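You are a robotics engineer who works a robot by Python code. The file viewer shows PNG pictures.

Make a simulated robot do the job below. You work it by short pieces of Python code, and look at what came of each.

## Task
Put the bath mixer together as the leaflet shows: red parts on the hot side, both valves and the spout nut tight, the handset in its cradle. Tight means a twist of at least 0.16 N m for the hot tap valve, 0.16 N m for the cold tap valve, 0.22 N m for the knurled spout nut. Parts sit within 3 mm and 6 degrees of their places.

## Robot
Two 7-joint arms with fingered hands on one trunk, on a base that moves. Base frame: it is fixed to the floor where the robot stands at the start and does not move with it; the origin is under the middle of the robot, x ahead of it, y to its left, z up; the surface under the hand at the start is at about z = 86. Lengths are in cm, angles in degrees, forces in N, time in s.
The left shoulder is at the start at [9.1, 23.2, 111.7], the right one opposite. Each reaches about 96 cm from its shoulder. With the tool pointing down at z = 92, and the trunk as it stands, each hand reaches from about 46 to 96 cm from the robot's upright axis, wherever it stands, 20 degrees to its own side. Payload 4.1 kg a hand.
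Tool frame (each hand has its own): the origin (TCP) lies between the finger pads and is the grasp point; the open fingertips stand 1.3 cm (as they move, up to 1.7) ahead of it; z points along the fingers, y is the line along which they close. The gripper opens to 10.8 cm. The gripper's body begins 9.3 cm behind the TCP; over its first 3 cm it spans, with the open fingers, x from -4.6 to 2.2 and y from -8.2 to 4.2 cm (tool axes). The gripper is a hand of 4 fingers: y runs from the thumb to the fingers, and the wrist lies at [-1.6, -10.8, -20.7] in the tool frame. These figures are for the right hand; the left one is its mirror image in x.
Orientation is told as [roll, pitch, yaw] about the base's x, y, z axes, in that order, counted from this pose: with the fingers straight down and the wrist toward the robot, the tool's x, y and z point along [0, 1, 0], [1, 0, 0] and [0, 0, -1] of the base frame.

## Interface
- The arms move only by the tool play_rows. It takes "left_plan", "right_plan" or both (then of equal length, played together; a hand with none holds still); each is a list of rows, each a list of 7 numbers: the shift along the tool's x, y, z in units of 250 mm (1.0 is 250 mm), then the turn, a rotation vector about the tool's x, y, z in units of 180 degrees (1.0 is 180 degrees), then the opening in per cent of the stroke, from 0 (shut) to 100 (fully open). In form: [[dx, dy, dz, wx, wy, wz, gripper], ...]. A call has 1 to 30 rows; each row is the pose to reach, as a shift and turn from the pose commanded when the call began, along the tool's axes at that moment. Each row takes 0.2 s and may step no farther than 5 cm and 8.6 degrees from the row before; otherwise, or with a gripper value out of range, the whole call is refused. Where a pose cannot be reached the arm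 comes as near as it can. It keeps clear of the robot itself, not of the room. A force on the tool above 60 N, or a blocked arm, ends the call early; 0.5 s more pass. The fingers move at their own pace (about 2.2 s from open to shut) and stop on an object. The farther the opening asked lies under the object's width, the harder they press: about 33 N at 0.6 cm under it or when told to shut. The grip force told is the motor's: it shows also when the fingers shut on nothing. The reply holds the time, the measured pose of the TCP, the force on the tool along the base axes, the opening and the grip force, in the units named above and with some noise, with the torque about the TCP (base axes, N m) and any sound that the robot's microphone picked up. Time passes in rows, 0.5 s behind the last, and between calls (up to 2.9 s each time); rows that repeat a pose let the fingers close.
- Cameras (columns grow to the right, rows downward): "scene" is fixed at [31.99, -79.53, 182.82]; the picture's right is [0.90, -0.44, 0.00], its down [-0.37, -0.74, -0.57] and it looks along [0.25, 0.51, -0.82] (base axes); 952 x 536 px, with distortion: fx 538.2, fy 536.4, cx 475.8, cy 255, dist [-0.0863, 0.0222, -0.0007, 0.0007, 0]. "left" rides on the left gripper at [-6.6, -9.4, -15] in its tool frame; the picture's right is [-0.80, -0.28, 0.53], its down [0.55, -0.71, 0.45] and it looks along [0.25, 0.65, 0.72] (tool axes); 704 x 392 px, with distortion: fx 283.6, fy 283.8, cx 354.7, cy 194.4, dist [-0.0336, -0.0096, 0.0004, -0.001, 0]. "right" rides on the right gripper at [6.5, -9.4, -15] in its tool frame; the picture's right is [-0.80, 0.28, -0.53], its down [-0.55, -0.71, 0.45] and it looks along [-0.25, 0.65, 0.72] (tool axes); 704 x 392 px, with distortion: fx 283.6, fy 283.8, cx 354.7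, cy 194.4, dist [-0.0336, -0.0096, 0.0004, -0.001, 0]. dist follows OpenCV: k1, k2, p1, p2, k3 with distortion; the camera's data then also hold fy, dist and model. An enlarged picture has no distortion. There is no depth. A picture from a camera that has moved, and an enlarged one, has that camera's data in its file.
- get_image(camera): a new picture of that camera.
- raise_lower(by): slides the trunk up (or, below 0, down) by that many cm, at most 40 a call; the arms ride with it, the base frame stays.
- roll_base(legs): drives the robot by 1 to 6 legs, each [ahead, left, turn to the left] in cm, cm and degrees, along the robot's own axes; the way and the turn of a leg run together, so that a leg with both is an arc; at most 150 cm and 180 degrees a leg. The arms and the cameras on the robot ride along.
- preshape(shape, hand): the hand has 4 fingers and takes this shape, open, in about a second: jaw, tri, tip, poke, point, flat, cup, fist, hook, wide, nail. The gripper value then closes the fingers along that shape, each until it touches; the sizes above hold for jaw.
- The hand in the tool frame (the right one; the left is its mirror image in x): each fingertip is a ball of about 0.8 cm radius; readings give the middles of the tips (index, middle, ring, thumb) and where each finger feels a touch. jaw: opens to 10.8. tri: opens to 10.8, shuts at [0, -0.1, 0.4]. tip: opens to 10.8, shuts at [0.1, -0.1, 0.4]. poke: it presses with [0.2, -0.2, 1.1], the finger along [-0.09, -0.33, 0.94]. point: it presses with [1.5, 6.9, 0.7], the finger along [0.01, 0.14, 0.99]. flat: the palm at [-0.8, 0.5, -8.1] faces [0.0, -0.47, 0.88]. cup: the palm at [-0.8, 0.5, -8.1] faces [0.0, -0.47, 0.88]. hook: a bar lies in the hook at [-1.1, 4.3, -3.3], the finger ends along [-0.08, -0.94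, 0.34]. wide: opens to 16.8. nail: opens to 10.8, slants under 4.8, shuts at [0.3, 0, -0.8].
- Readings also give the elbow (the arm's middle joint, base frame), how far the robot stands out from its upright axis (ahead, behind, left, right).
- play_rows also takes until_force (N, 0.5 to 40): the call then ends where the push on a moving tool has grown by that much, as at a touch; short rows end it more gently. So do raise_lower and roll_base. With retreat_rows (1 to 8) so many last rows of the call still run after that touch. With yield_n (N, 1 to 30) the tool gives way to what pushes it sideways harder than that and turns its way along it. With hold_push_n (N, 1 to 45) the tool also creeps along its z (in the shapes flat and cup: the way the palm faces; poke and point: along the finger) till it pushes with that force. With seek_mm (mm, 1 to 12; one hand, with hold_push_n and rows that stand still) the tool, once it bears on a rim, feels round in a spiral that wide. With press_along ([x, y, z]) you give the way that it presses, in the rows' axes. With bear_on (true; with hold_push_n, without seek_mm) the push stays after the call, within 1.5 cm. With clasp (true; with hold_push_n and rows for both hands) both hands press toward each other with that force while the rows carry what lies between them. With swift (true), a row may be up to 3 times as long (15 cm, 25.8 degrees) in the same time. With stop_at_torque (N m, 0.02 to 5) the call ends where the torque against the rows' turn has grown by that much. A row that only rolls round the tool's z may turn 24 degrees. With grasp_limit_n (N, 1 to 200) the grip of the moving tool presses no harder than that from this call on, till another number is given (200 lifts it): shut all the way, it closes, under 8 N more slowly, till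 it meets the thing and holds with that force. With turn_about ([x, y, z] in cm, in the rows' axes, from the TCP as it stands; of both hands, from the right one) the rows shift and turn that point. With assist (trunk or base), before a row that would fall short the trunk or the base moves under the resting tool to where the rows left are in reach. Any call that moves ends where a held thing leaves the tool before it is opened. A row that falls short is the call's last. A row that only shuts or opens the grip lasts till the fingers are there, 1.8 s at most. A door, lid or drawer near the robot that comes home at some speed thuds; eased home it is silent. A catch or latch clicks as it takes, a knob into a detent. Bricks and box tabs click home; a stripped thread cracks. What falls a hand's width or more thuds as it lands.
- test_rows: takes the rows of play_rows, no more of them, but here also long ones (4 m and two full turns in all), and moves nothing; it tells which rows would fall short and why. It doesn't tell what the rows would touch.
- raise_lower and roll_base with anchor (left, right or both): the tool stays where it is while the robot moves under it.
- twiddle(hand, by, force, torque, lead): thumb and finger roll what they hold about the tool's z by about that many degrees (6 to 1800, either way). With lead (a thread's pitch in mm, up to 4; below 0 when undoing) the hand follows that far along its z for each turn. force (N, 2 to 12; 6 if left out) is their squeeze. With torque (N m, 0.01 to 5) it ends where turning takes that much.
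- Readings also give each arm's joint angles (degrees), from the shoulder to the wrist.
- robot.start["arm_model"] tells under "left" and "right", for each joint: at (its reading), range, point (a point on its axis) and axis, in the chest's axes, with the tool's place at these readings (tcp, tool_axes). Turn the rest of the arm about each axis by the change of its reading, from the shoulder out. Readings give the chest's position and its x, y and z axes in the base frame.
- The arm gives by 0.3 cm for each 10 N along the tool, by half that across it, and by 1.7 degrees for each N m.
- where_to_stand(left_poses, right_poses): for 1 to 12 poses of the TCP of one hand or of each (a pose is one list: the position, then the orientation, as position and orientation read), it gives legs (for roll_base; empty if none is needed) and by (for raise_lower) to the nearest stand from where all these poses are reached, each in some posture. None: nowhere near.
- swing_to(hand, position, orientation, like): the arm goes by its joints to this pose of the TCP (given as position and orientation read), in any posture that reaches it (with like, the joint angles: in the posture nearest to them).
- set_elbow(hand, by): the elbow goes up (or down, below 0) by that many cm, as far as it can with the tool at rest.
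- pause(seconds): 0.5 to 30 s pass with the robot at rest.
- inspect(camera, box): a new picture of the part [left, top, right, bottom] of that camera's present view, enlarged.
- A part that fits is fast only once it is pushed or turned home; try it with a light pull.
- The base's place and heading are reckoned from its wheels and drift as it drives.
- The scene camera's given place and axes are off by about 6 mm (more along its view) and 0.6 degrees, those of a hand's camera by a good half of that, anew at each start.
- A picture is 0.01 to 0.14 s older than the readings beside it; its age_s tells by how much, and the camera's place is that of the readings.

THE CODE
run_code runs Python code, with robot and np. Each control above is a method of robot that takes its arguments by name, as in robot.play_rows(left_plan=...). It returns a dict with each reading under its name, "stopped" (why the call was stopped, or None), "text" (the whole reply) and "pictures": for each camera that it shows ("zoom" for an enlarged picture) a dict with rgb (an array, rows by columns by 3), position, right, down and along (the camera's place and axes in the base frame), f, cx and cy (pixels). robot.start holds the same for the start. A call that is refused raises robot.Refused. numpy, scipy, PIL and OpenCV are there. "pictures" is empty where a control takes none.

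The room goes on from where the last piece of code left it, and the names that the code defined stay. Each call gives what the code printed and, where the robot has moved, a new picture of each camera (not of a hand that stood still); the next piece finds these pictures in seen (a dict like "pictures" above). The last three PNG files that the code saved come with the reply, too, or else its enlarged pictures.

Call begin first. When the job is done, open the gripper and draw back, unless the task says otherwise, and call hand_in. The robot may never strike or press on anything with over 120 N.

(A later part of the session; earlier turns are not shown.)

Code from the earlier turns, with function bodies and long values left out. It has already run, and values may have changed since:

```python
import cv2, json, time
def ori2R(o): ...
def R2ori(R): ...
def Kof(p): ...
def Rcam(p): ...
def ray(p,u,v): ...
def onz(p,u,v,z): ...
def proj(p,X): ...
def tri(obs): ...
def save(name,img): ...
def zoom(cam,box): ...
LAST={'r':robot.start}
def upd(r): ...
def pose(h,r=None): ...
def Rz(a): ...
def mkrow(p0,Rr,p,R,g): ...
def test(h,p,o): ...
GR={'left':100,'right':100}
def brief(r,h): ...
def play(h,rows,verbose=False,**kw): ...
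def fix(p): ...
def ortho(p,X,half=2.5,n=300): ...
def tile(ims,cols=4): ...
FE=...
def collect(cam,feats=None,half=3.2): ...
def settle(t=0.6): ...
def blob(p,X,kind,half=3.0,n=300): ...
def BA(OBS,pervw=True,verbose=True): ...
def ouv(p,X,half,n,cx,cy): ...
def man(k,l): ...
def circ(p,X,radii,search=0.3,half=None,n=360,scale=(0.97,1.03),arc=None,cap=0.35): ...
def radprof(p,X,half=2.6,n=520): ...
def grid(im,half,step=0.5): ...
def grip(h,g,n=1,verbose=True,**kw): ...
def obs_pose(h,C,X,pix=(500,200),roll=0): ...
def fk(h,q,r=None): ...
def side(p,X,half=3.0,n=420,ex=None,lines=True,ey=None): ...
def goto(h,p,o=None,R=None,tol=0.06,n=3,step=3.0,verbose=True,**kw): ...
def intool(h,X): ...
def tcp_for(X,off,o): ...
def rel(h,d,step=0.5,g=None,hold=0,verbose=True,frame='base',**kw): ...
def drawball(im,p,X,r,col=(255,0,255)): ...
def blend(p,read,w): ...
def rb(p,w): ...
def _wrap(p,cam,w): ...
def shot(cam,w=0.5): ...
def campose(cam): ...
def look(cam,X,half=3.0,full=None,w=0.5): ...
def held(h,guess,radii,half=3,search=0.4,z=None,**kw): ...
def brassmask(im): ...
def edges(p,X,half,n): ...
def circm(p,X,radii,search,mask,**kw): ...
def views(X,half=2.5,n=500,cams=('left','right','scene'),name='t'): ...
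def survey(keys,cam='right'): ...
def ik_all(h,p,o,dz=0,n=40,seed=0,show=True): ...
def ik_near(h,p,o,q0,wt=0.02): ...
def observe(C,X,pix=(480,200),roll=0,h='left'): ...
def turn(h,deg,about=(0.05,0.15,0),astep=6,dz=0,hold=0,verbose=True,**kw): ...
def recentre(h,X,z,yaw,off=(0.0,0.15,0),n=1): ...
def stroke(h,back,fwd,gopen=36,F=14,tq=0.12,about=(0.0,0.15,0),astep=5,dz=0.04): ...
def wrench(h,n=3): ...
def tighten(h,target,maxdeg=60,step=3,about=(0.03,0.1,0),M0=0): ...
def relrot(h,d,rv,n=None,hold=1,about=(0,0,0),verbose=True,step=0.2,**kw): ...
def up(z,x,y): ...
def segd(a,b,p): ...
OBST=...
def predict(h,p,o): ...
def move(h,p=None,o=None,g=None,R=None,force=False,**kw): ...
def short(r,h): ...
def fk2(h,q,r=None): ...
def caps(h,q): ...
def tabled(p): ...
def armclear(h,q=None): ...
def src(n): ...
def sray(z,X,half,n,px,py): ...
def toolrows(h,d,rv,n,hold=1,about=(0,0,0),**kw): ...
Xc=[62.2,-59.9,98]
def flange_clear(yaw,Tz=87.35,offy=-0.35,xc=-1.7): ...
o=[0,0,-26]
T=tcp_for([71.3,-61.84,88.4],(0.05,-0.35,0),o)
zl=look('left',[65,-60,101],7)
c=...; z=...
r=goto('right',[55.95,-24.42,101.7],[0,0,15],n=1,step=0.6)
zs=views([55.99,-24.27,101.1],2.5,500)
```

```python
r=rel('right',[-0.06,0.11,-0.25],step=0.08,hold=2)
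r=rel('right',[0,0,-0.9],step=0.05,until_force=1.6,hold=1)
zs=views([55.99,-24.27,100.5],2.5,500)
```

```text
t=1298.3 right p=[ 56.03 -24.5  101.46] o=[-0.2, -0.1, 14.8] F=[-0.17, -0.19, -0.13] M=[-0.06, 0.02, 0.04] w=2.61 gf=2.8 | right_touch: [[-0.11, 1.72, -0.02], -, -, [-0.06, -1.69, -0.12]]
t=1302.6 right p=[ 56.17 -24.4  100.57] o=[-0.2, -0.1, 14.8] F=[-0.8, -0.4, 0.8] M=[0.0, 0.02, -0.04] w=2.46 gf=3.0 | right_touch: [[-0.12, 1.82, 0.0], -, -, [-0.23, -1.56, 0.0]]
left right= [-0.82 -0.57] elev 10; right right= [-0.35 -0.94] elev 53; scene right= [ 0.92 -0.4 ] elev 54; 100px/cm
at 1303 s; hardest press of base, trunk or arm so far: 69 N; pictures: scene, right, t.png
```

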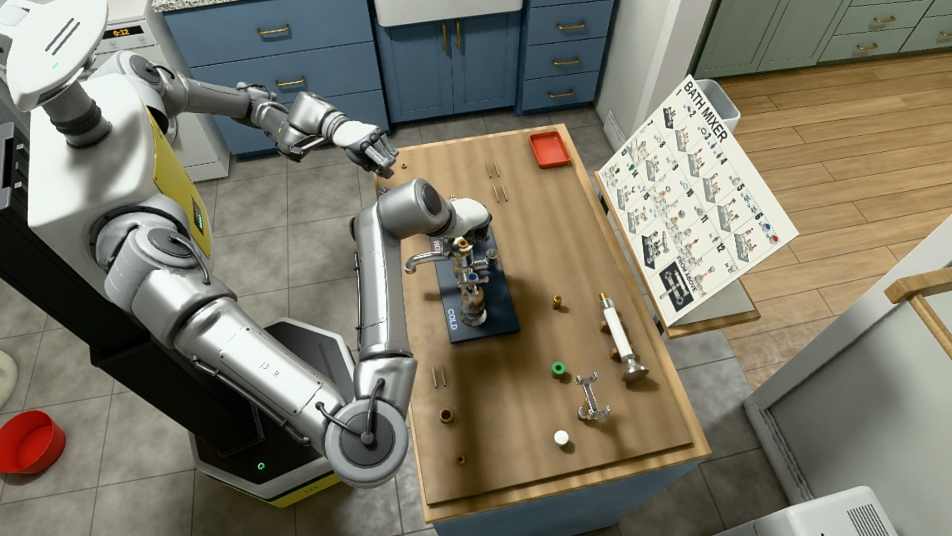

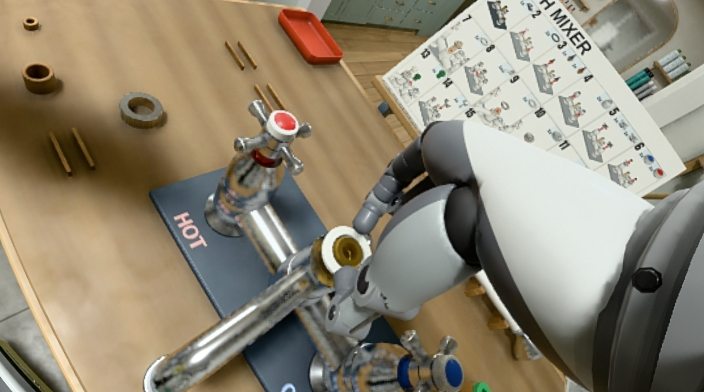

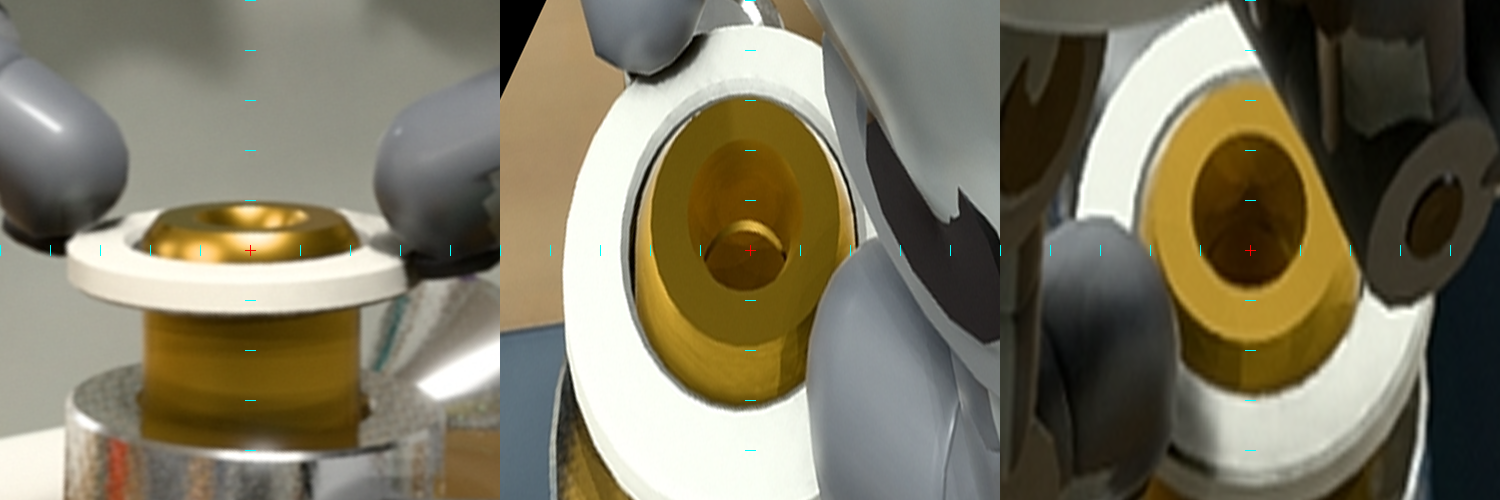

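```python
r=rel('right',[-0.04,-0.03,-0.3],step=0.1,until_force=2)
r=rel('right',[0,0,-1.0],step=0.08,until_force=2,hold=1)
r=grip('right',38,6)
r=rel('right',[0,0,6],step=0.5,until_force=3)
zs=views([55.99,-24.27,99.5],3,500)
z=look('right',[59.2,-1.8,88.5],4); zsc=look('scene',[59.2,-1.8,88.5],4); zl=look('left',[59.2,-1.8,88.5],4)
save('t2',tile([grid(ortho(p,[59.2,-1.8,88.5],3,450),3) for p in (z,zsc) if p is not None],3))
```

```text
t=1303.9 right p=[ 55.93 -24.46 100.26] o=[-0.2, -0.1, 14.8] F=[0.1, -0.4, -0.4] M=[-0.06, 0.01, 0.0] w=2.61 gf=2.6 | right_touch: [[-0.08, 1.93, 0.02], -, -, [-0.37, -1.62, -0.08]]
t=1307.3 right p=[ 56.04 -24.59  99.38] o=[-0.2, -0.1, 14.8] F=[0.4, 0.2, 2.3] M=[0.01, -0.02, 0.01] w=2.56 gf=3.3 STOP:stopped in row 14 (right hand): the force on the tool changed by as much as was asked; the commanded pose now lies on the row's line, as far along as the tool got | right_touch: [[-0.12, 1.81, 0.03], -, -, [-0.25, -1.62, 0.0]]
t=1309.4 right p=[ 56.05 -24.6   99.36] o=[-0.2, -0.1, 14.8] F=[0.03, 0.0, 0.33] M=[0.0, 0.0, 0.0] w=4.1 gf=0.0 | right joints allow a turn about the tool's z of: [100.0, -230.0] | hardest press of base, trunk or arm so far: 69 N | stops so far: 1 [[0.02, 2.88, -0.68], [-1.02, -0.33, -5.09], [-2.77, -0.79, -5.99], [-0.14, -2.82, -0.81]]
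t=1312.3 right p=[ 55.98 -24.46 105.29] o=[-0.2, -0.1, 14.8] F=[0.2, 0.0, -0.1] M=[0.03, 0.0, 0.0] w=4.1 gf=0.0
left right= [-0.82 -0.57] elev 12; right right= [-0.34 -0.94] elev 62; scene right= [ 0.92 -0.4 ] elev 54; 83px/cm
at 1312 s; hardest press of base, trunk or arm so far: 69 N; pictures: scene, right, t.png, t2.png
```

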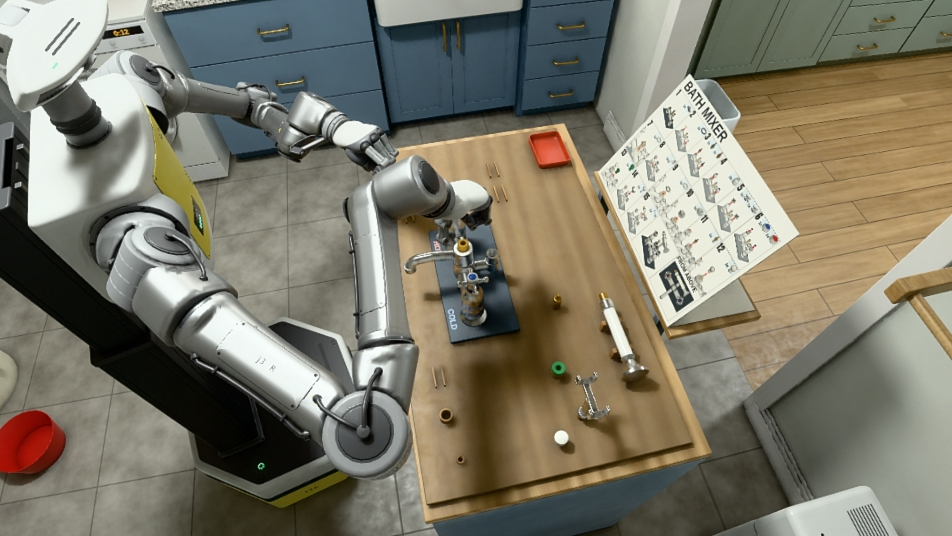

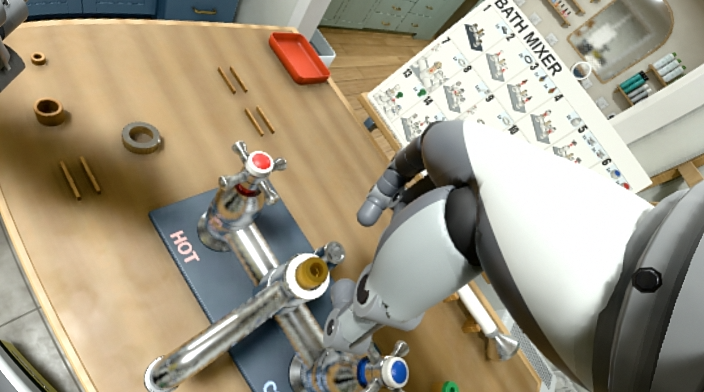

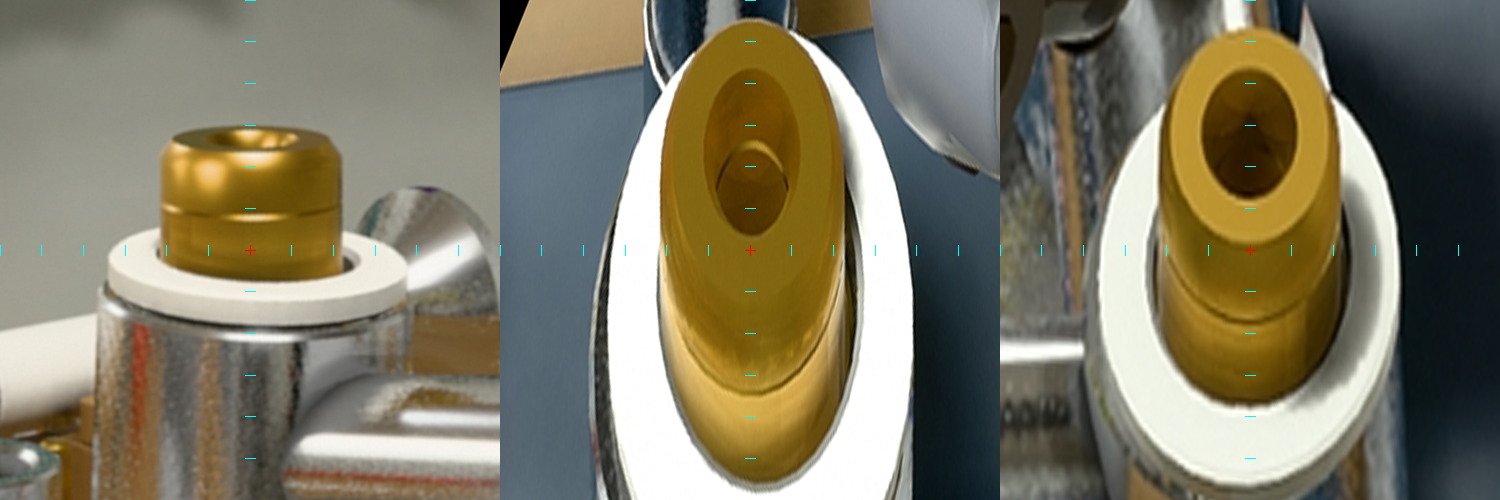

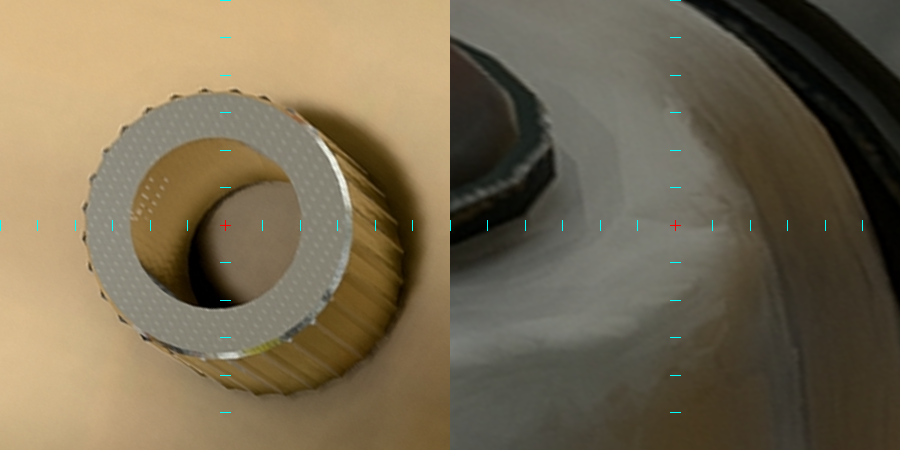

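```python
OBST['spout']=([50.5,-22.9,98],2.0); OBST['spout2']=([46,-21.7,97],2.0)
LLIKE=[51,75.7,-32.7,125,70,-69,21.7]
for yw in (30,10,-10,-30,-50,-70,-90,-110):
    q,e=ik_near('left',np.array([55.99,-24.27,100.6]),[0,0,yw],[70,40,-50,105,70,-65,20])[:2]; print('post',yw,np.round(q),round(e,2),armclear('left',q))
for yw in (0,-15,-30,-45):
    q,e=ik_near('left',np.array([59.2,-1.7,88.3]),[0,0,yw],[70,40,-50,105,70,-65,20])[:2]; print('nut',yw,np.round(q),round(e,2),armclear('left',q))
for C in ([36,-50,110],[34,-55,107],[40,-54,112]):
    Pp,Rp=obs_pose('right',C,[56,-24.27,100],(225,200)); print(C,Pp,R2ori(Rp),predict('right',Pp,R2ori(Rp)),test('right',Pp,R2ori(Rp))[:40])
```

```text
post 30 [  86.   -8.  -70.   76.   47. -115.  121.] 0.0 (9.9, 'cam-cold')
post 10 [  79.   -5.  -67.   85.   36. -110.  101.] 0.0 (10.6, 'cam-cold')
post -10 [ 77.   0. -67.  92.  36. -99.  86.] 0.0 (10.2, 'elbow-table')
post -30 [ 76.   5. -66.  96.  39. -87.  68.] 0.0 (10.2, 'elbow-table')
post -50 [ 76.   9. -65.  96.  48. -76.  48.] 0.0 (10.5, 'wrist-hot')
post -70 [ 77.  11. -64.  94.  61. -67.  25.] 0.0 (9.8, 'wrist-hot')
post -90 [ 78.  10. -60.  87.  78. -66.  -3.] 0.0 (9.5, 'wrist-hot')
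post -110 [ 78.   5. -53.  76.  89. -75. -31.] 0.0 (9.4, 'wrist-hot')
nut 0 [ 50.  22. -64. 111.  19. -98.  80.] 0.0 (5.7, 'fore1-table')
nut -15 [ 49.  26. -63. 113.  22. -88.  67.] 0.0 (6.4, 'fore1-table')
nut -30 [ 49.  29. -62. 113.  29. -78.  53.] 0.0 (7.1, 'fore1-table')
nut -45 [ 51.  33. -62. 113.  39. -69.  38.] 0.0 (8.8, 'fore1-table')
[36, -50, 110] [ 52.69 -42.1  106.09] [ -2.19 -45.31  48.68] (6.4, 'fore1-table') every row is in reach
[34, -55, 107] [ 50.56 -46.17 104.99] [ -1.55 -51.87  50.45] (11.2, 'j6-table') every row is in reach
[40, -54, 112] [ 55.05 -43.6  107.37] [ -2.39 -42.81  58.39] (14.7, 'wrist-cradle') every row is in reach
at 1312 s; hardest press of base, trunk or arm so far: 69 N; pictures: scene
```

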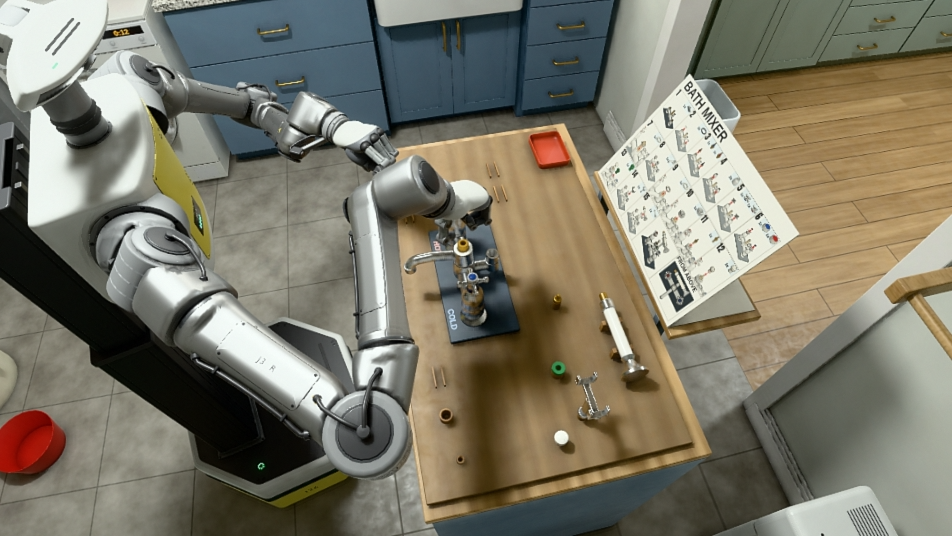

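```python
r=move('right',[54,-40,112],[0,0,25],verbose=False)
robot.preshape(shape='fist',hand='right'); GR['right']=0; settle()
r=move('right',[51,-46,112],[0,-25,45],verbose=False)
observe([34,-55,107],[56,-24.27,100],(225,200),h='right')
r=rel('left',[3,3,7],step=2,verbose=False)
r=move('left',[59.2,-1.7,104],[0,0,-45],verbose=False); print(r['left_joint angles'])
robot.preshape(shape='tri',hand='left'); GR['left']=100; r=grip('left',45,5)
r=goto('left',[59.2,-1.7,93],[0,0,-45],n=1)
Xn=np.array([59.2,-1.68,88.55]); zl=look('left',Xn,3.5); zsc=look('scene',Xn,3.5); zr=look('right',Xn,3.5)
cs=[circ(p,Xn,[1.13,1.78],0.4) for p in (zl,zsc)]; print([(c['X'],c['s']) for c in cs]); print(tri([(c['p'],*c['uv']) for c in cs]))
save('t',tile([c['im'] for c in cs]+[side(zr,Xn,3,360)],3))
```

```text
right hand would fall short: row 1 (row 1: joint 3, 5 at its end (1 is at the shoulder); short by 3.8 cm and 15.0 degrees; another posture of the arm 
[70.9, 41.9, -61.1, 120.9, 57.9, -72.8, 47.4]
t=1325.1 left p=[ 59.06  -1.79 104.06] o=[-0.1, -0.1, -45.0] F=[-0.1, 0.1, -0.02] M=[0.02, 0.02, 0.0] w=4.9 gf=0.1 | left joints allow a turn about the tool's z of: [210.0, -160.0] | hardest press of base, trunk or arm so far: 69 N | stops so far: 1 [[-0.94, 3.21, 0.42], [0.86, 3.24, 0.44], [2.8, -0.86, -5.94], [0.27, -3.23, 0.33]]
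t=1327.9 left p=[59.11 -1.71 93.1 ] o=[-0.1, -0.1, -45.0] F=[0.5, -0.6, 1.1] M=[0.04, -0.01, 0.01] w=4.9 gf=0.1
[(array([59.35, -1.65, 88.55]), np.float64(0.985)), (array([59.29, -1.64, 88.55]), np.float64(1.0110000000000001))]
(array([59.31, -1.65, 88.58]), [0.02, 0.02])
at 1328 s; hardest press of base, trunk or arm so far: 69 N; pictures: scene, right, left, t.png
```

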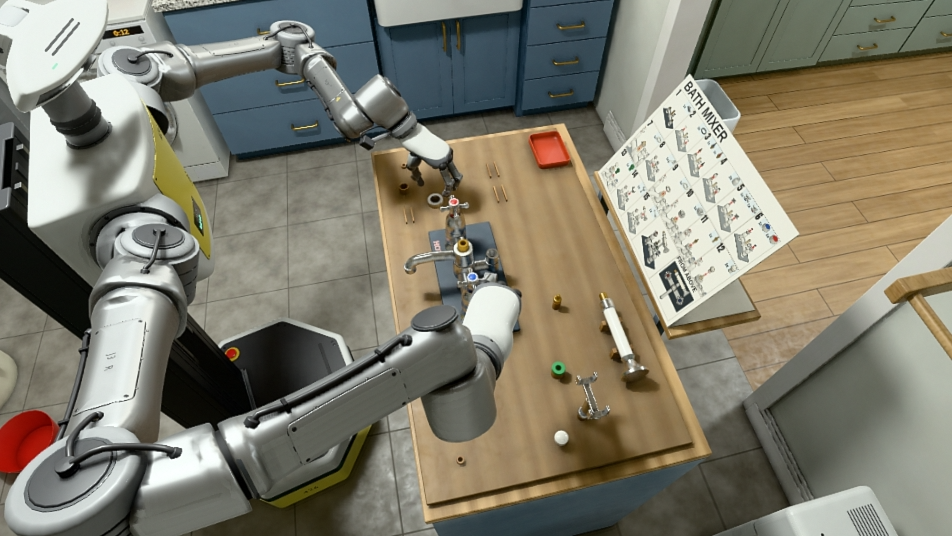

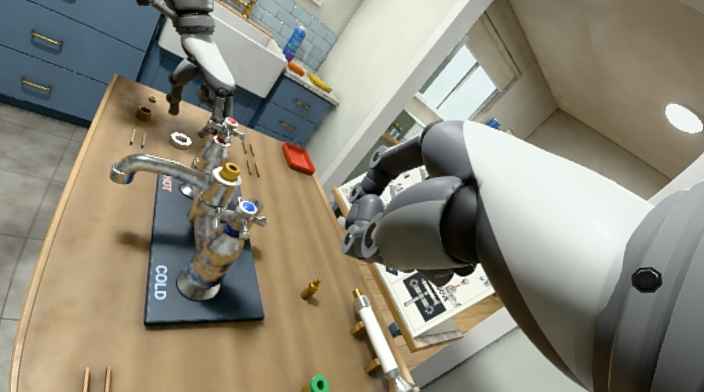

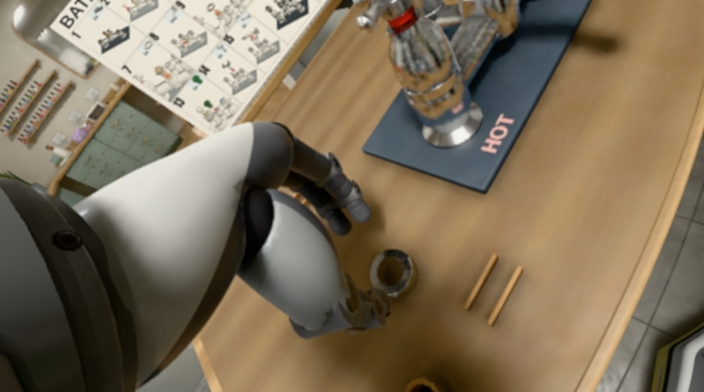

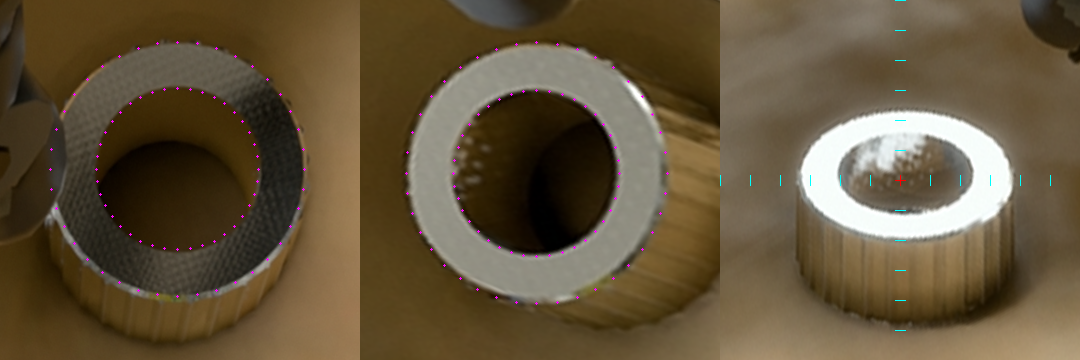

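```python
print(LAST['r']['right_joint angles'],campose('right')['position'])
o=[0,0,-45]; T=tcp_for([59.31,-1.65,89.6],(0,0.08,0),o); r=goto('left',T,o,n=1,step=1,until_force=4)
Xn=np.array([59.31,-1.65,88.58]); z=look('left',Xn,3.5,w=1); c=circ(z,Xn,[1.13,1.78],0.4); t=intool('left',c['X']); print(t,c['s'])
r=rel('left',[t[0],t[1]-0.08,0.7],step=0.2,frame='tool',until_force=3)
r=rel('left',[0,0,-0.45],step=0.06,until_force=2,hold=1)
if r['stopped']: r=rel('left',[0,0,0.12],step=0.12,hold=1)
r=grip('left',0,8,grasp_limit_n=12); Zg=pose('left')[0][2]
r=rel('left',[0,0,3],step=0.4,hold=2)
c=held('left',[0,0.08,Zg-88.58],[1.13,1.78]); print(c['t'],c['s']); NT=c['t']
P=pose('left')[0]; zr=look('right',P,3.5)
save('t',tile([c['im'],side(zr,P,3,360)],3))
```

```text
[61.3, 117.4, -67.0, 112.4, 165.2, -36.8, -67.8] [ 35.88 -51.6  121.95]
t=1330.8 left p=[59.25 -1.55 89.74] o=[0.2, 0.2, -45.0] F=[0.6, -0.2, -1.7] M=[0.02, -0.02, -0.01] w=4.9 gf=0.1
[-0.06 -0.01  1.16] 0.974
t=1332.0 left p=[59.13 -1.6  88.97] o=[0.2, 0.3, -45.0] F=[-0.3, -0.5, -0.1] M=[0.01, 0.01, 0.01] w=4.9 gf=0.1
t=1334.1 left p=[59.22 -1.53 88.62] o=[0.3, 0.2, -45.1] F=[-0.6, 0.5, 0.1] M=[0.0, 0.0, 0.04] w=4.9 gf=0.1
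t=1337.2 left p=[59.22 -1.53 88.64] o=[0.2, 0.2, -45.1] F=[0.12, -0.03, 0.57] M=[-0.05, -0.02, 0.0] w=2.61 gf=11.7 | left joints allow a turn about the tool's z of: [210.0, -120.0] | hardest press of base, trunk or arm so far: 69 N | stops so far: 1 | left_touch: [[-0.99, 1.49, 0.55], [0.66, 1.52, 0.36], -, [-0.05, -1.81, 0.33]] [[-0.91, 2.02, 0.51], [1.0, 2.0, 0.37], [2.8, -0.57, -7.15], [0.14, -2.37, 0.3]]
t=1339.7 left p=[59.22 -1.57 91.58] o=[0.2, 0.2, -45.1] F=[-0.05, 0.01, -0.53] M=[-0.01, 0.01, -0.04] w=2.66 gf=11.5 | left_touch: [[-0.92, 1.46, 0.55], [0.68, 1.5, 0.33], -, [0.02, -1.83, 0.27]]
[ 0.01 -0.09  0.06] 1.0110000000000001
at 1340 s; hardest press of base, trunk or arm so far: 69 N; pictures: scene, left, t.png
```

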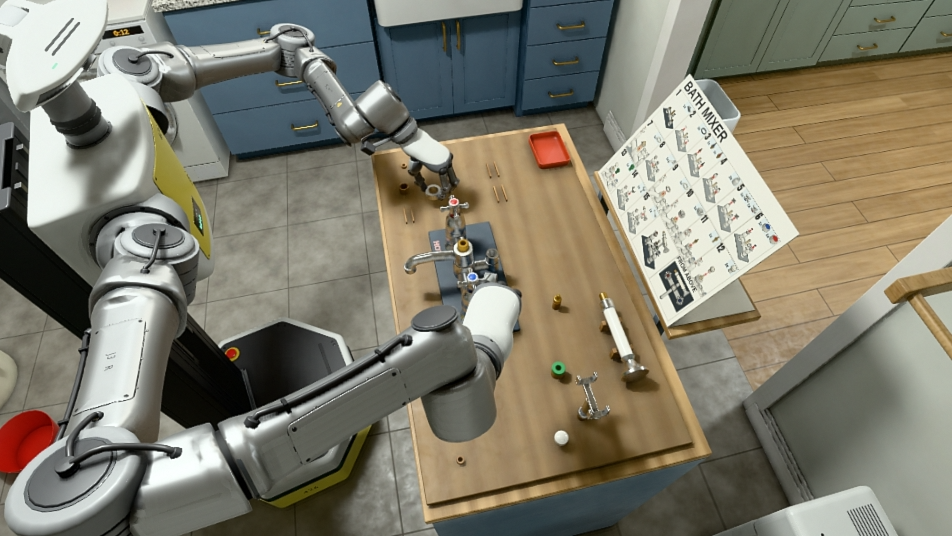

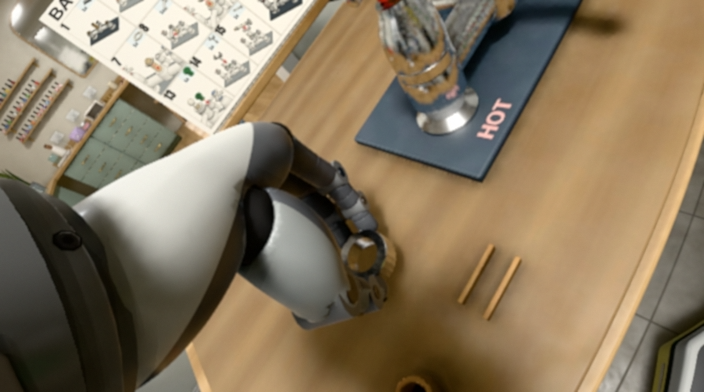

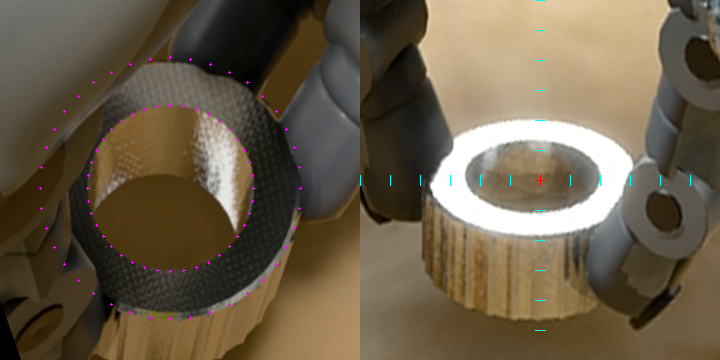

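```python
r=rel('right',[-2,-3,5],step=2,verbose=False)
r=robot.swing_to(hand='right',position=[47.9,-49,116],orientation=[-1,-52,50],like=[2.3,47.8,49.4,109.0,125.7,-78.0,-39.4]); LAST['r']=r; print(short(r,'right')[:120],r['right_joint angles'])
observe([34,-55,107],[56,-24.27,100],(225,200),h='right')
r=rel('left',[0,0,16],step=1.5,verbose=False)
o=[0,0,-55]
r=move('left',tcp_for([55.99,-24.27,107.5],NT,o),o,step=2,verbose=False); print(r['left_joint angles'])
r=goto('left',tcp_for([55.99,-24.27,102.9],NT,o),o,n=1,step=0.8)
zs=views([55.99,-24.27,101.5],2.8,500)
```

```text
t=1346.1 right p=[ 47.83 -49.09 116.08] o=[-1.1, -52.0, 50.1] F=[-0.8, -0.1, 0.0] M=[-0.04, -0.05, -0.04] w=0.0 gf=0.1 [-44.7, 90.1, 25.5, 101.3, 14.0, 52.7, 67.7]
observer [ 50.56 -46.17 104.99] [-20.9, 84.8, -5.8, 100.7, 13.2, 48.2, 56.4]
[86.8, 14.4, -64.7, 98.3, 60.6, -72.0, 47.0]
t=1357.8 left p=[ 56.07 -24.36 103.03] o=[-0.1, 0.2, -55.3] F=[-0.3, 0.9, -0.1] M=[-0.01, 0.03, -0.01] w=2.62 gf=12.3
left right= [-0.34 -0.94] elev 57; right right= [ 0.82 -0.58] elev 9; scene right= [ 0.92 -0.4 ] elev 54; 89px/cm
at 1358 s; hardest press of base, trunk or arm so far: 69 N; pictures: scene, right, left, t.png
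```

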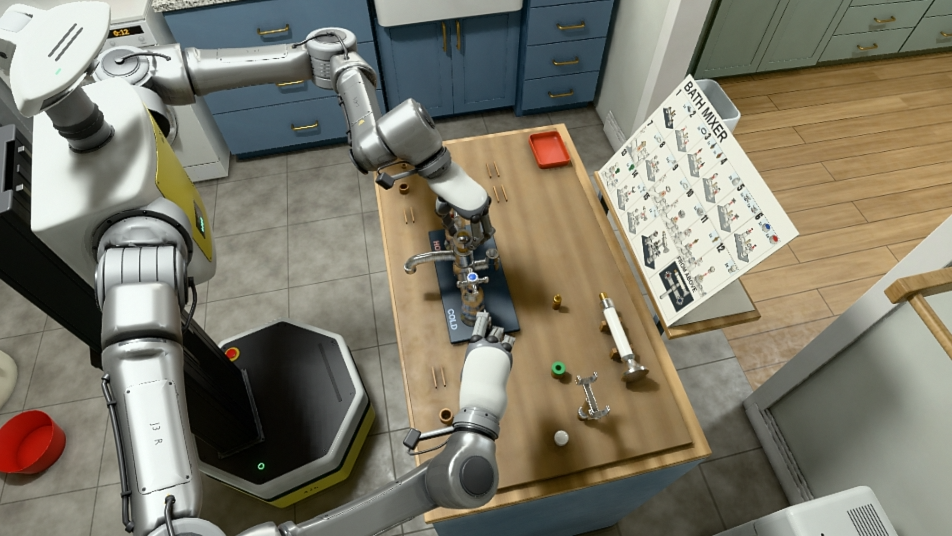

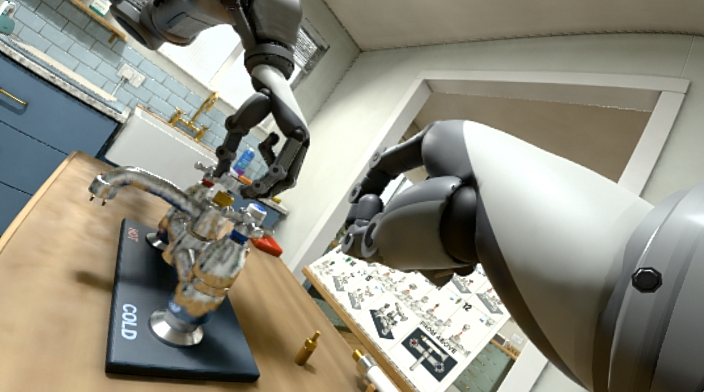

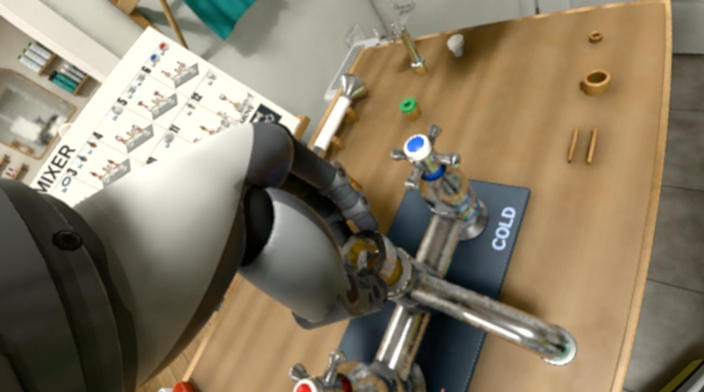

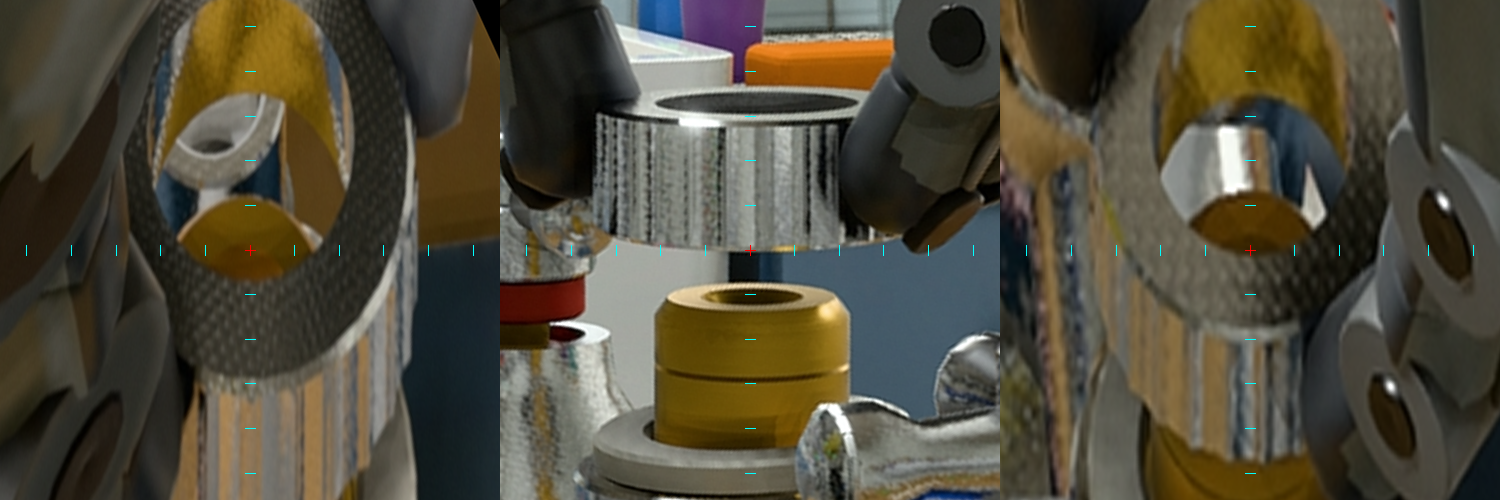

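```python
r=rel('left',[-0.02,0.035,-0.35],step=0.1,hold=1,until_force=3)
r=rel('left',[0,0,-1.4],step=0.05,until_force=3,hold=1)
print(r['text'][-300:])
zs=views([55.99,-24.27,100.8],2.8,500)
```

```text
t=1359.3 left p=[ 55.98 -24.39 102.63] o=[-0.1, 0.2, -55.3] F=[-0.4, 0.4, -0.7] M=[-0.02, -0.01, 0.01] w=2.62 gf=11.5 | left_touch: [[-0.91, 1.56, 0.52], [0.62, 1.45, 0.36], -, [0.0, -1.82, 0.34]]
t=1365.6 left p=[ 56.05 -24.42 101.17] o=[-0.1, 0.2, -55.3] F=[0.6, 1.0, -0.1] M=[-0.03, -0.05, 0.0] w=2.61 gf=12.4 | left_touch: [[-0.91, 1.53, 0.53], [0.68, 1.47, 0.29], -, [-0.02, -1.82, 0.25]]
runk travel left (down, up): [-71.6, 22.4]
robot x, y, heading: [-0.07, 0.1, 0.0]
stands out: [62.1, 28.9, 30.4, 70.6]
chest position: [0.3, -0.3, 120.81]
chest axes: [[1.0, 0.0001, -0.0033], [0.0, 1.0, 0.0027], [0.0033, -0.0027, 1.0]]
hardest press of base, trunk or arm so far: 69 N
stops so far: 1
left right= [-0.34 -0.94] elev 55; right right= [ 0.82 -0.58] elev 10; scene right= [ 0.92 -0.4 ] elev 54; 89px/cm
at 1366 s; hardest press of base, trunk or arm so far: 69 N; pictures: scene, left, t.png
```

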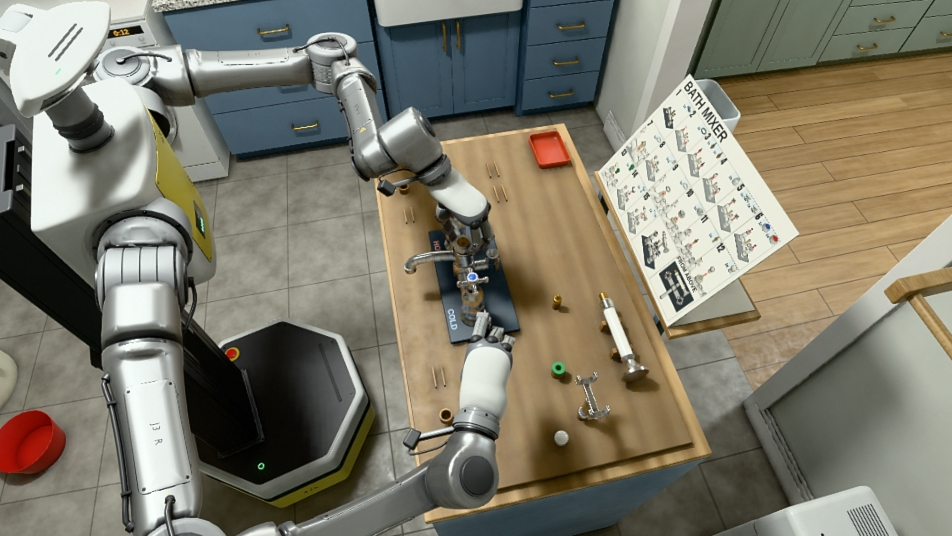

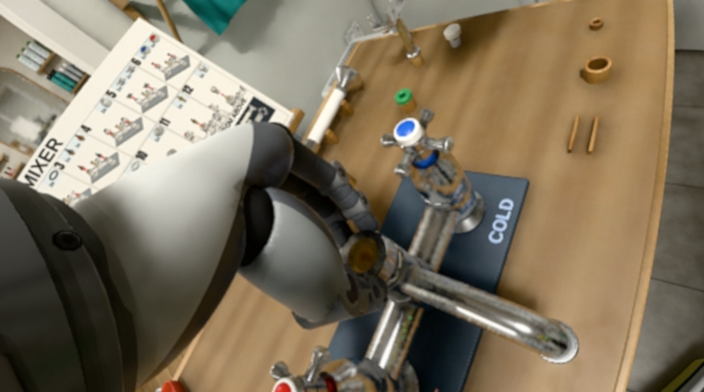

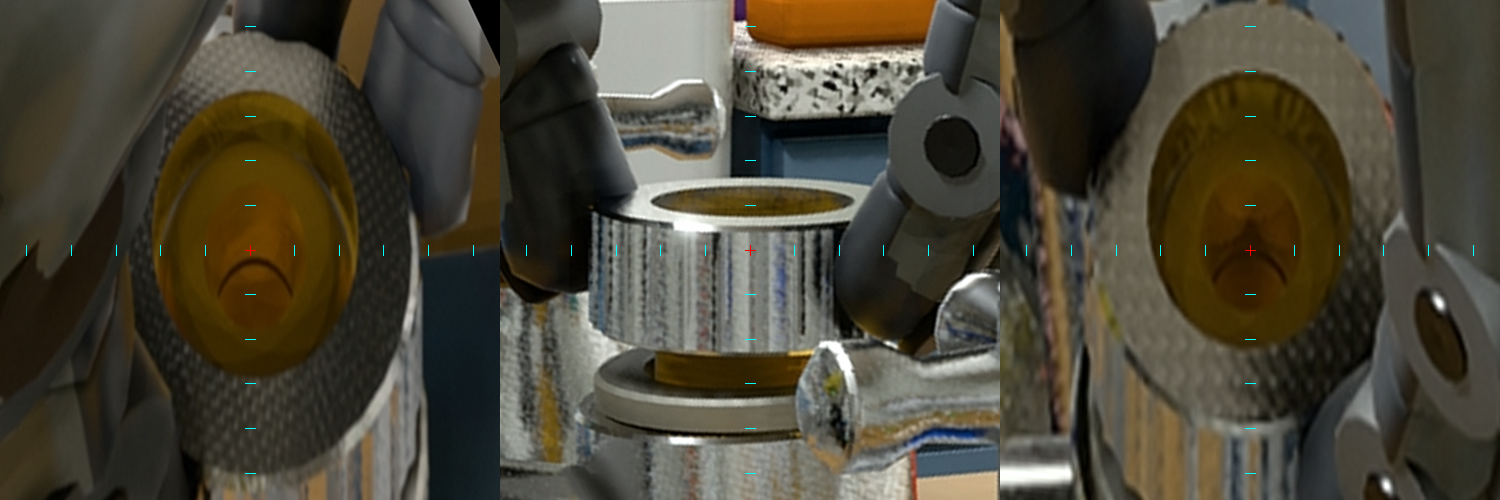

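```python
r=rel('left',[0,0,-0.6],step=0.03,until_force=2.5,hold=1)
print(wrench('left',2))
zs=views([55.99,-24.27,100.8],2.8,500)
```

```text
t=1367.2 left p=[ 56.05 -24.43 101.17] o=[-0.1, 0.2, -55.3] F=[-0.9, 2.4, 0.1] M=[-0.03, 0.0, -0.02] w=2.54 gf=12.1 STOP:stopped in row 6 (left hand): the force on the tool changed by as much as was asked; the commanded pose now lies on the row's line, as far along as the tool got | left_touch: [[-0.86, 1.49, 0.49], [0.6, 1.49, 0.4], -, [0.02, -1.76, 0.24]]
(array([-0.05,  2.01,  0.46]), array([ 0.01,  0.  , -0.01]))
left right= [-0.34 -0.94] elev 55; right right= [ 0.82 -0.58] elev 10; scene right= [ 0.92 -0.4 ] elev 54; 89px/cm
at 1368 s; hardest press of base, trunk or arm so far: 69 N; pictures: scene, t.png
```

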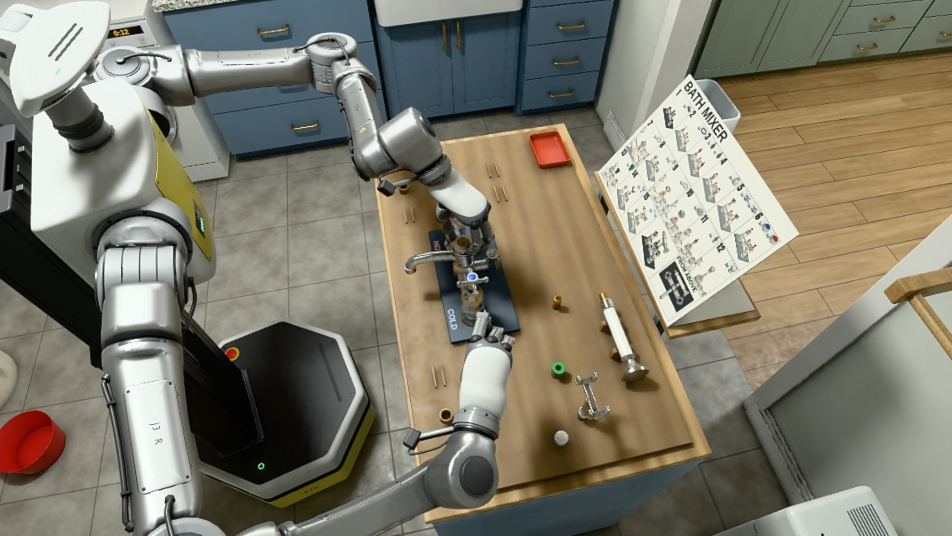

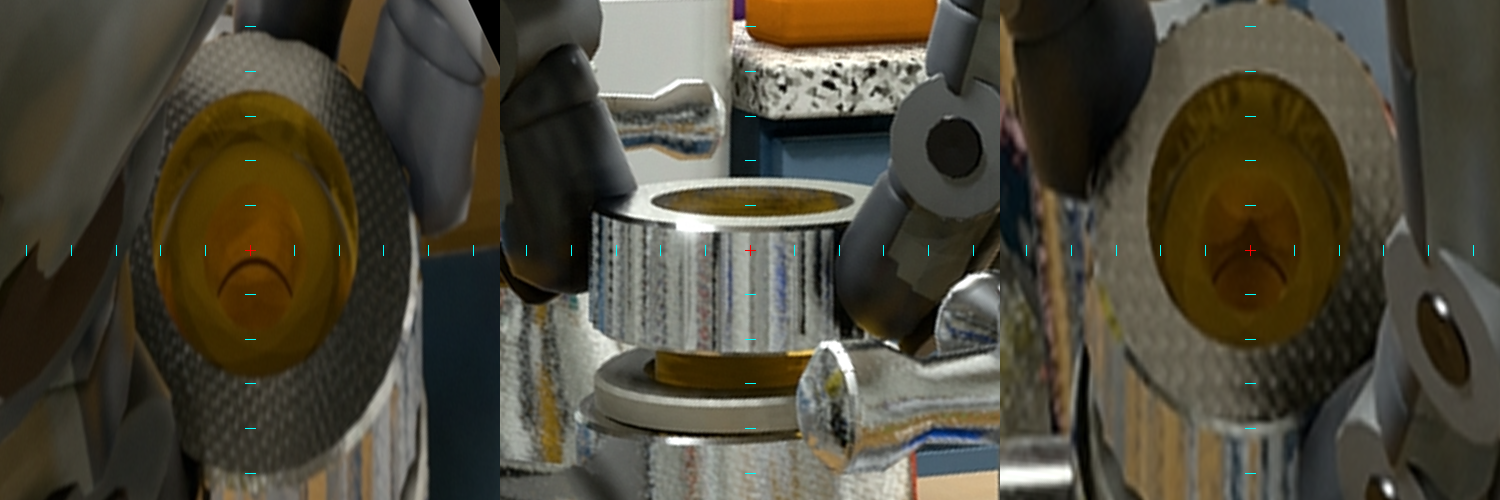

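```python
r=grip('left',43,5,verbose=False)
r=turn('left',-50,about=(0,-0.05,0),astep=6,hold=1,until_force=4)
r=recentre('left',[55.99,-24.28],101.0,-5,off=(0,-0.05,0)); print(short(r,'left'))
def nutz():
    z=look('right',[55.99,-24.27,100.2],3); return side(z,[55.99,-24.27,100.2],2.5,500)
ims=[nutz()]
r=grip('left',0,7,grasp_limit_n=14)
r=turn('left',95,about=(0,-0.05,0),astep=4,hold=1,hold_push_n=3.5,stop_at_torque=0.15)
print(r['text'][:200]); ims.append(nutz()); save('t',tile(ims,3))
```

```text
t=1372.9 left p=[ 56.1 -24.4 101.2] o=[0.0, 0.2, -5.2] F=[0.2, 0.6, 0.3] M=[0.01, 0.01, -0.02] w=4.56 gf=0.1
t=1374.7 left p=[ 55.94 -24.35 100.88] o=[0.1, 0.0, -4.7] F=[0.2, 0.1, 0.3] M=[0.01, 0.0, -0.03] w=4.56 gf=0.1
t=1377.3 left p=[ 55.97 -24.35 100.86] o=[0.1, -0.1, -4.7] F=[1.36, -0.08, -0.03] M=[-0.04, 0.01, 0.02] w=2.61 gf=14.5 | left joints allow a turn about the tool's z of: [150.0, -70.0] | hardest press of base, trunk or arm so far: 69 N | stops so far: 1 | left_touch: [[-0.79, 1.51, 0.53], [0.86, 1.54, 0.4], -, [0.15, -1.72, 0.38]] [[-0.99, 1.89, 0.5], [0.93, 2.12, 0.47], [2.77, -0.51, -7.1], [0.17, -2.3, 0.34]]
t=1382.5 left p=[ 55.8  -24.35 100.75] o=[-0.4, 0.2, -99.6] F=[-1.0, 3.4, 2.4] M=[0.01, -0.01, 0.04] w=2.53 gf=14.3 | left_touch: [[-0.83, 1.33, 0.47], [0.8, 1.57, 0.4], -, [0.23, -1.97, 0.17]]
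time_s: 1382.5
left_position: [55.8, -24.35, 100.75]
left_orientation: [-0.4, 0.2, -99.6]
left_force: [-1.0, 3.4, 2.4]
left_moment: [0.01, -0.01, 0.04]
left_grip_width: 2.53
left_grip_force: 14.3
left
at 1383 s; hardest press of base, trunk or arm so far: 69 N; pictures: scene, left, t.png
```

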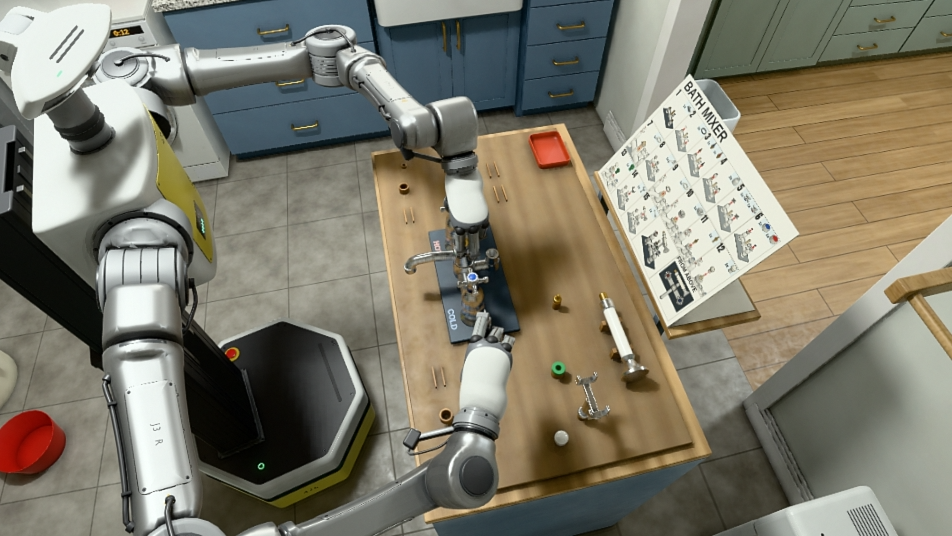

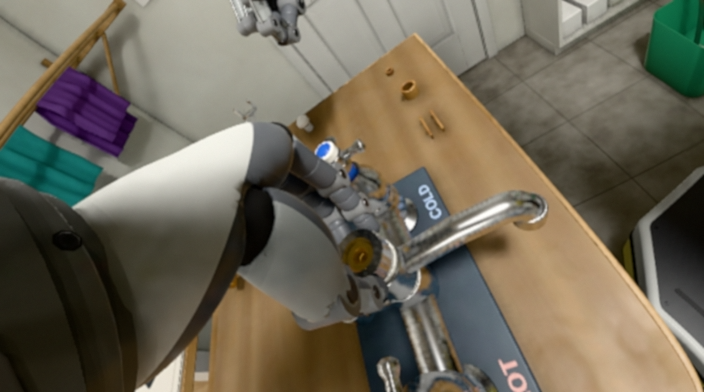

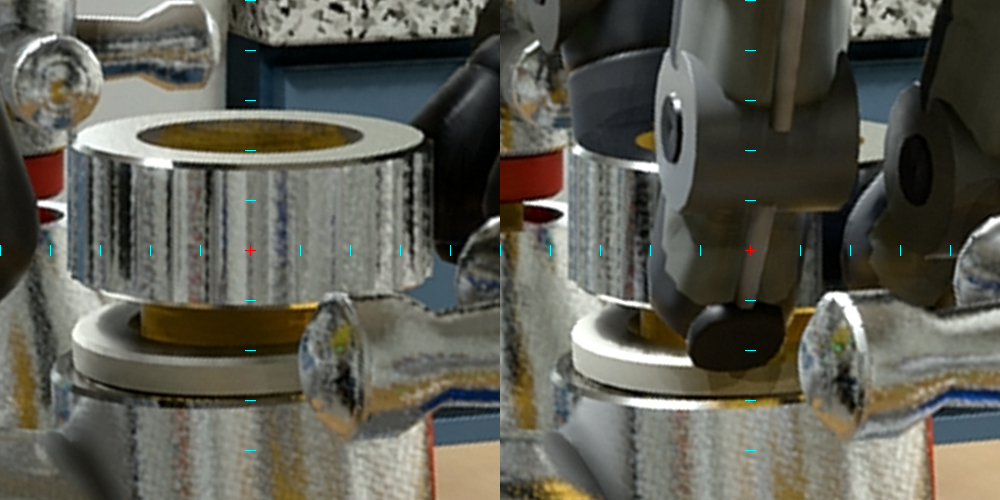

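```python
def nstroke(Z=100.8,tq=0.12,F=14,pic=None):
    grip('left',43,4,verbose=False)
    r=turn('left',-95,(0,-0.05,0),astep=8,verbose=False,hold=1,until_force=6)
    if r['stopped']: return r
    r=recentre('left',[55.99,-24.26],Z,-5,off=(0,-0.07,0),n=0)
    if pic is not None: pic.append(nutz())
    r=grip('left',0,6,verbose=False,grasp_limit_n=F); f0=r.get('left_mean force')
    r=turn('left',95,(0,-0.07,0),astep=5,dz=0.04,stop_at_torque=tq,verbose=False,hold=2)
    if not r['stopped']: print(f0,short(r,'left')[:130])
    return r
ims=[]
for i in range(4):
    r=nstroke(pic=ims)
    if r['stopped']: break
save('t',tile([im[50:450] for im in ims],2))
```

```text
[-0.6, 0.51, -0.01] t=1395.8 left p=[ 56.07 -24.29 100.7 ] o=[-0.2, 0.1, -100.2] F=[4.42, 0.19, -0.2] M=[-0.04, -0.01, 0.05] w=2.67 gf=13.8 | left_tou
[0.45, 0.37, 0.01] t=1408.8 left p=[ 55.94 -24.39 100.78] o=[0.3, 0.0, -100.2] F=[3.85, 1.06, -0.32] M=[0.02, -0.02, 0.02] w=2.87 gf=13.7 | left_touc
[0.82, 0.37, 0.06] t=1421.5 left p=[ 55.99 -24.38 100.56] o=[0.0, -0.4, -100.3] F=[0.46, -2.45, -0.05] M=[-0.03, -0.01, 0.03] w=2.9 gf=14.6 | left_to
[0.75, -0.12, 0.08] t=1434.2 left p=[ 55.74 -24.4  100.75] o=[0.0, -0.2, -99.7] F=[-3.93, 1.15, -0.16] M=[0.01, 0.01, 0.03] w=2.61 gf=14.6 | left_touc
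at 1434 s; hardest press of base, trunk or arm so far: 69 N; pictures: scene, t.png
```

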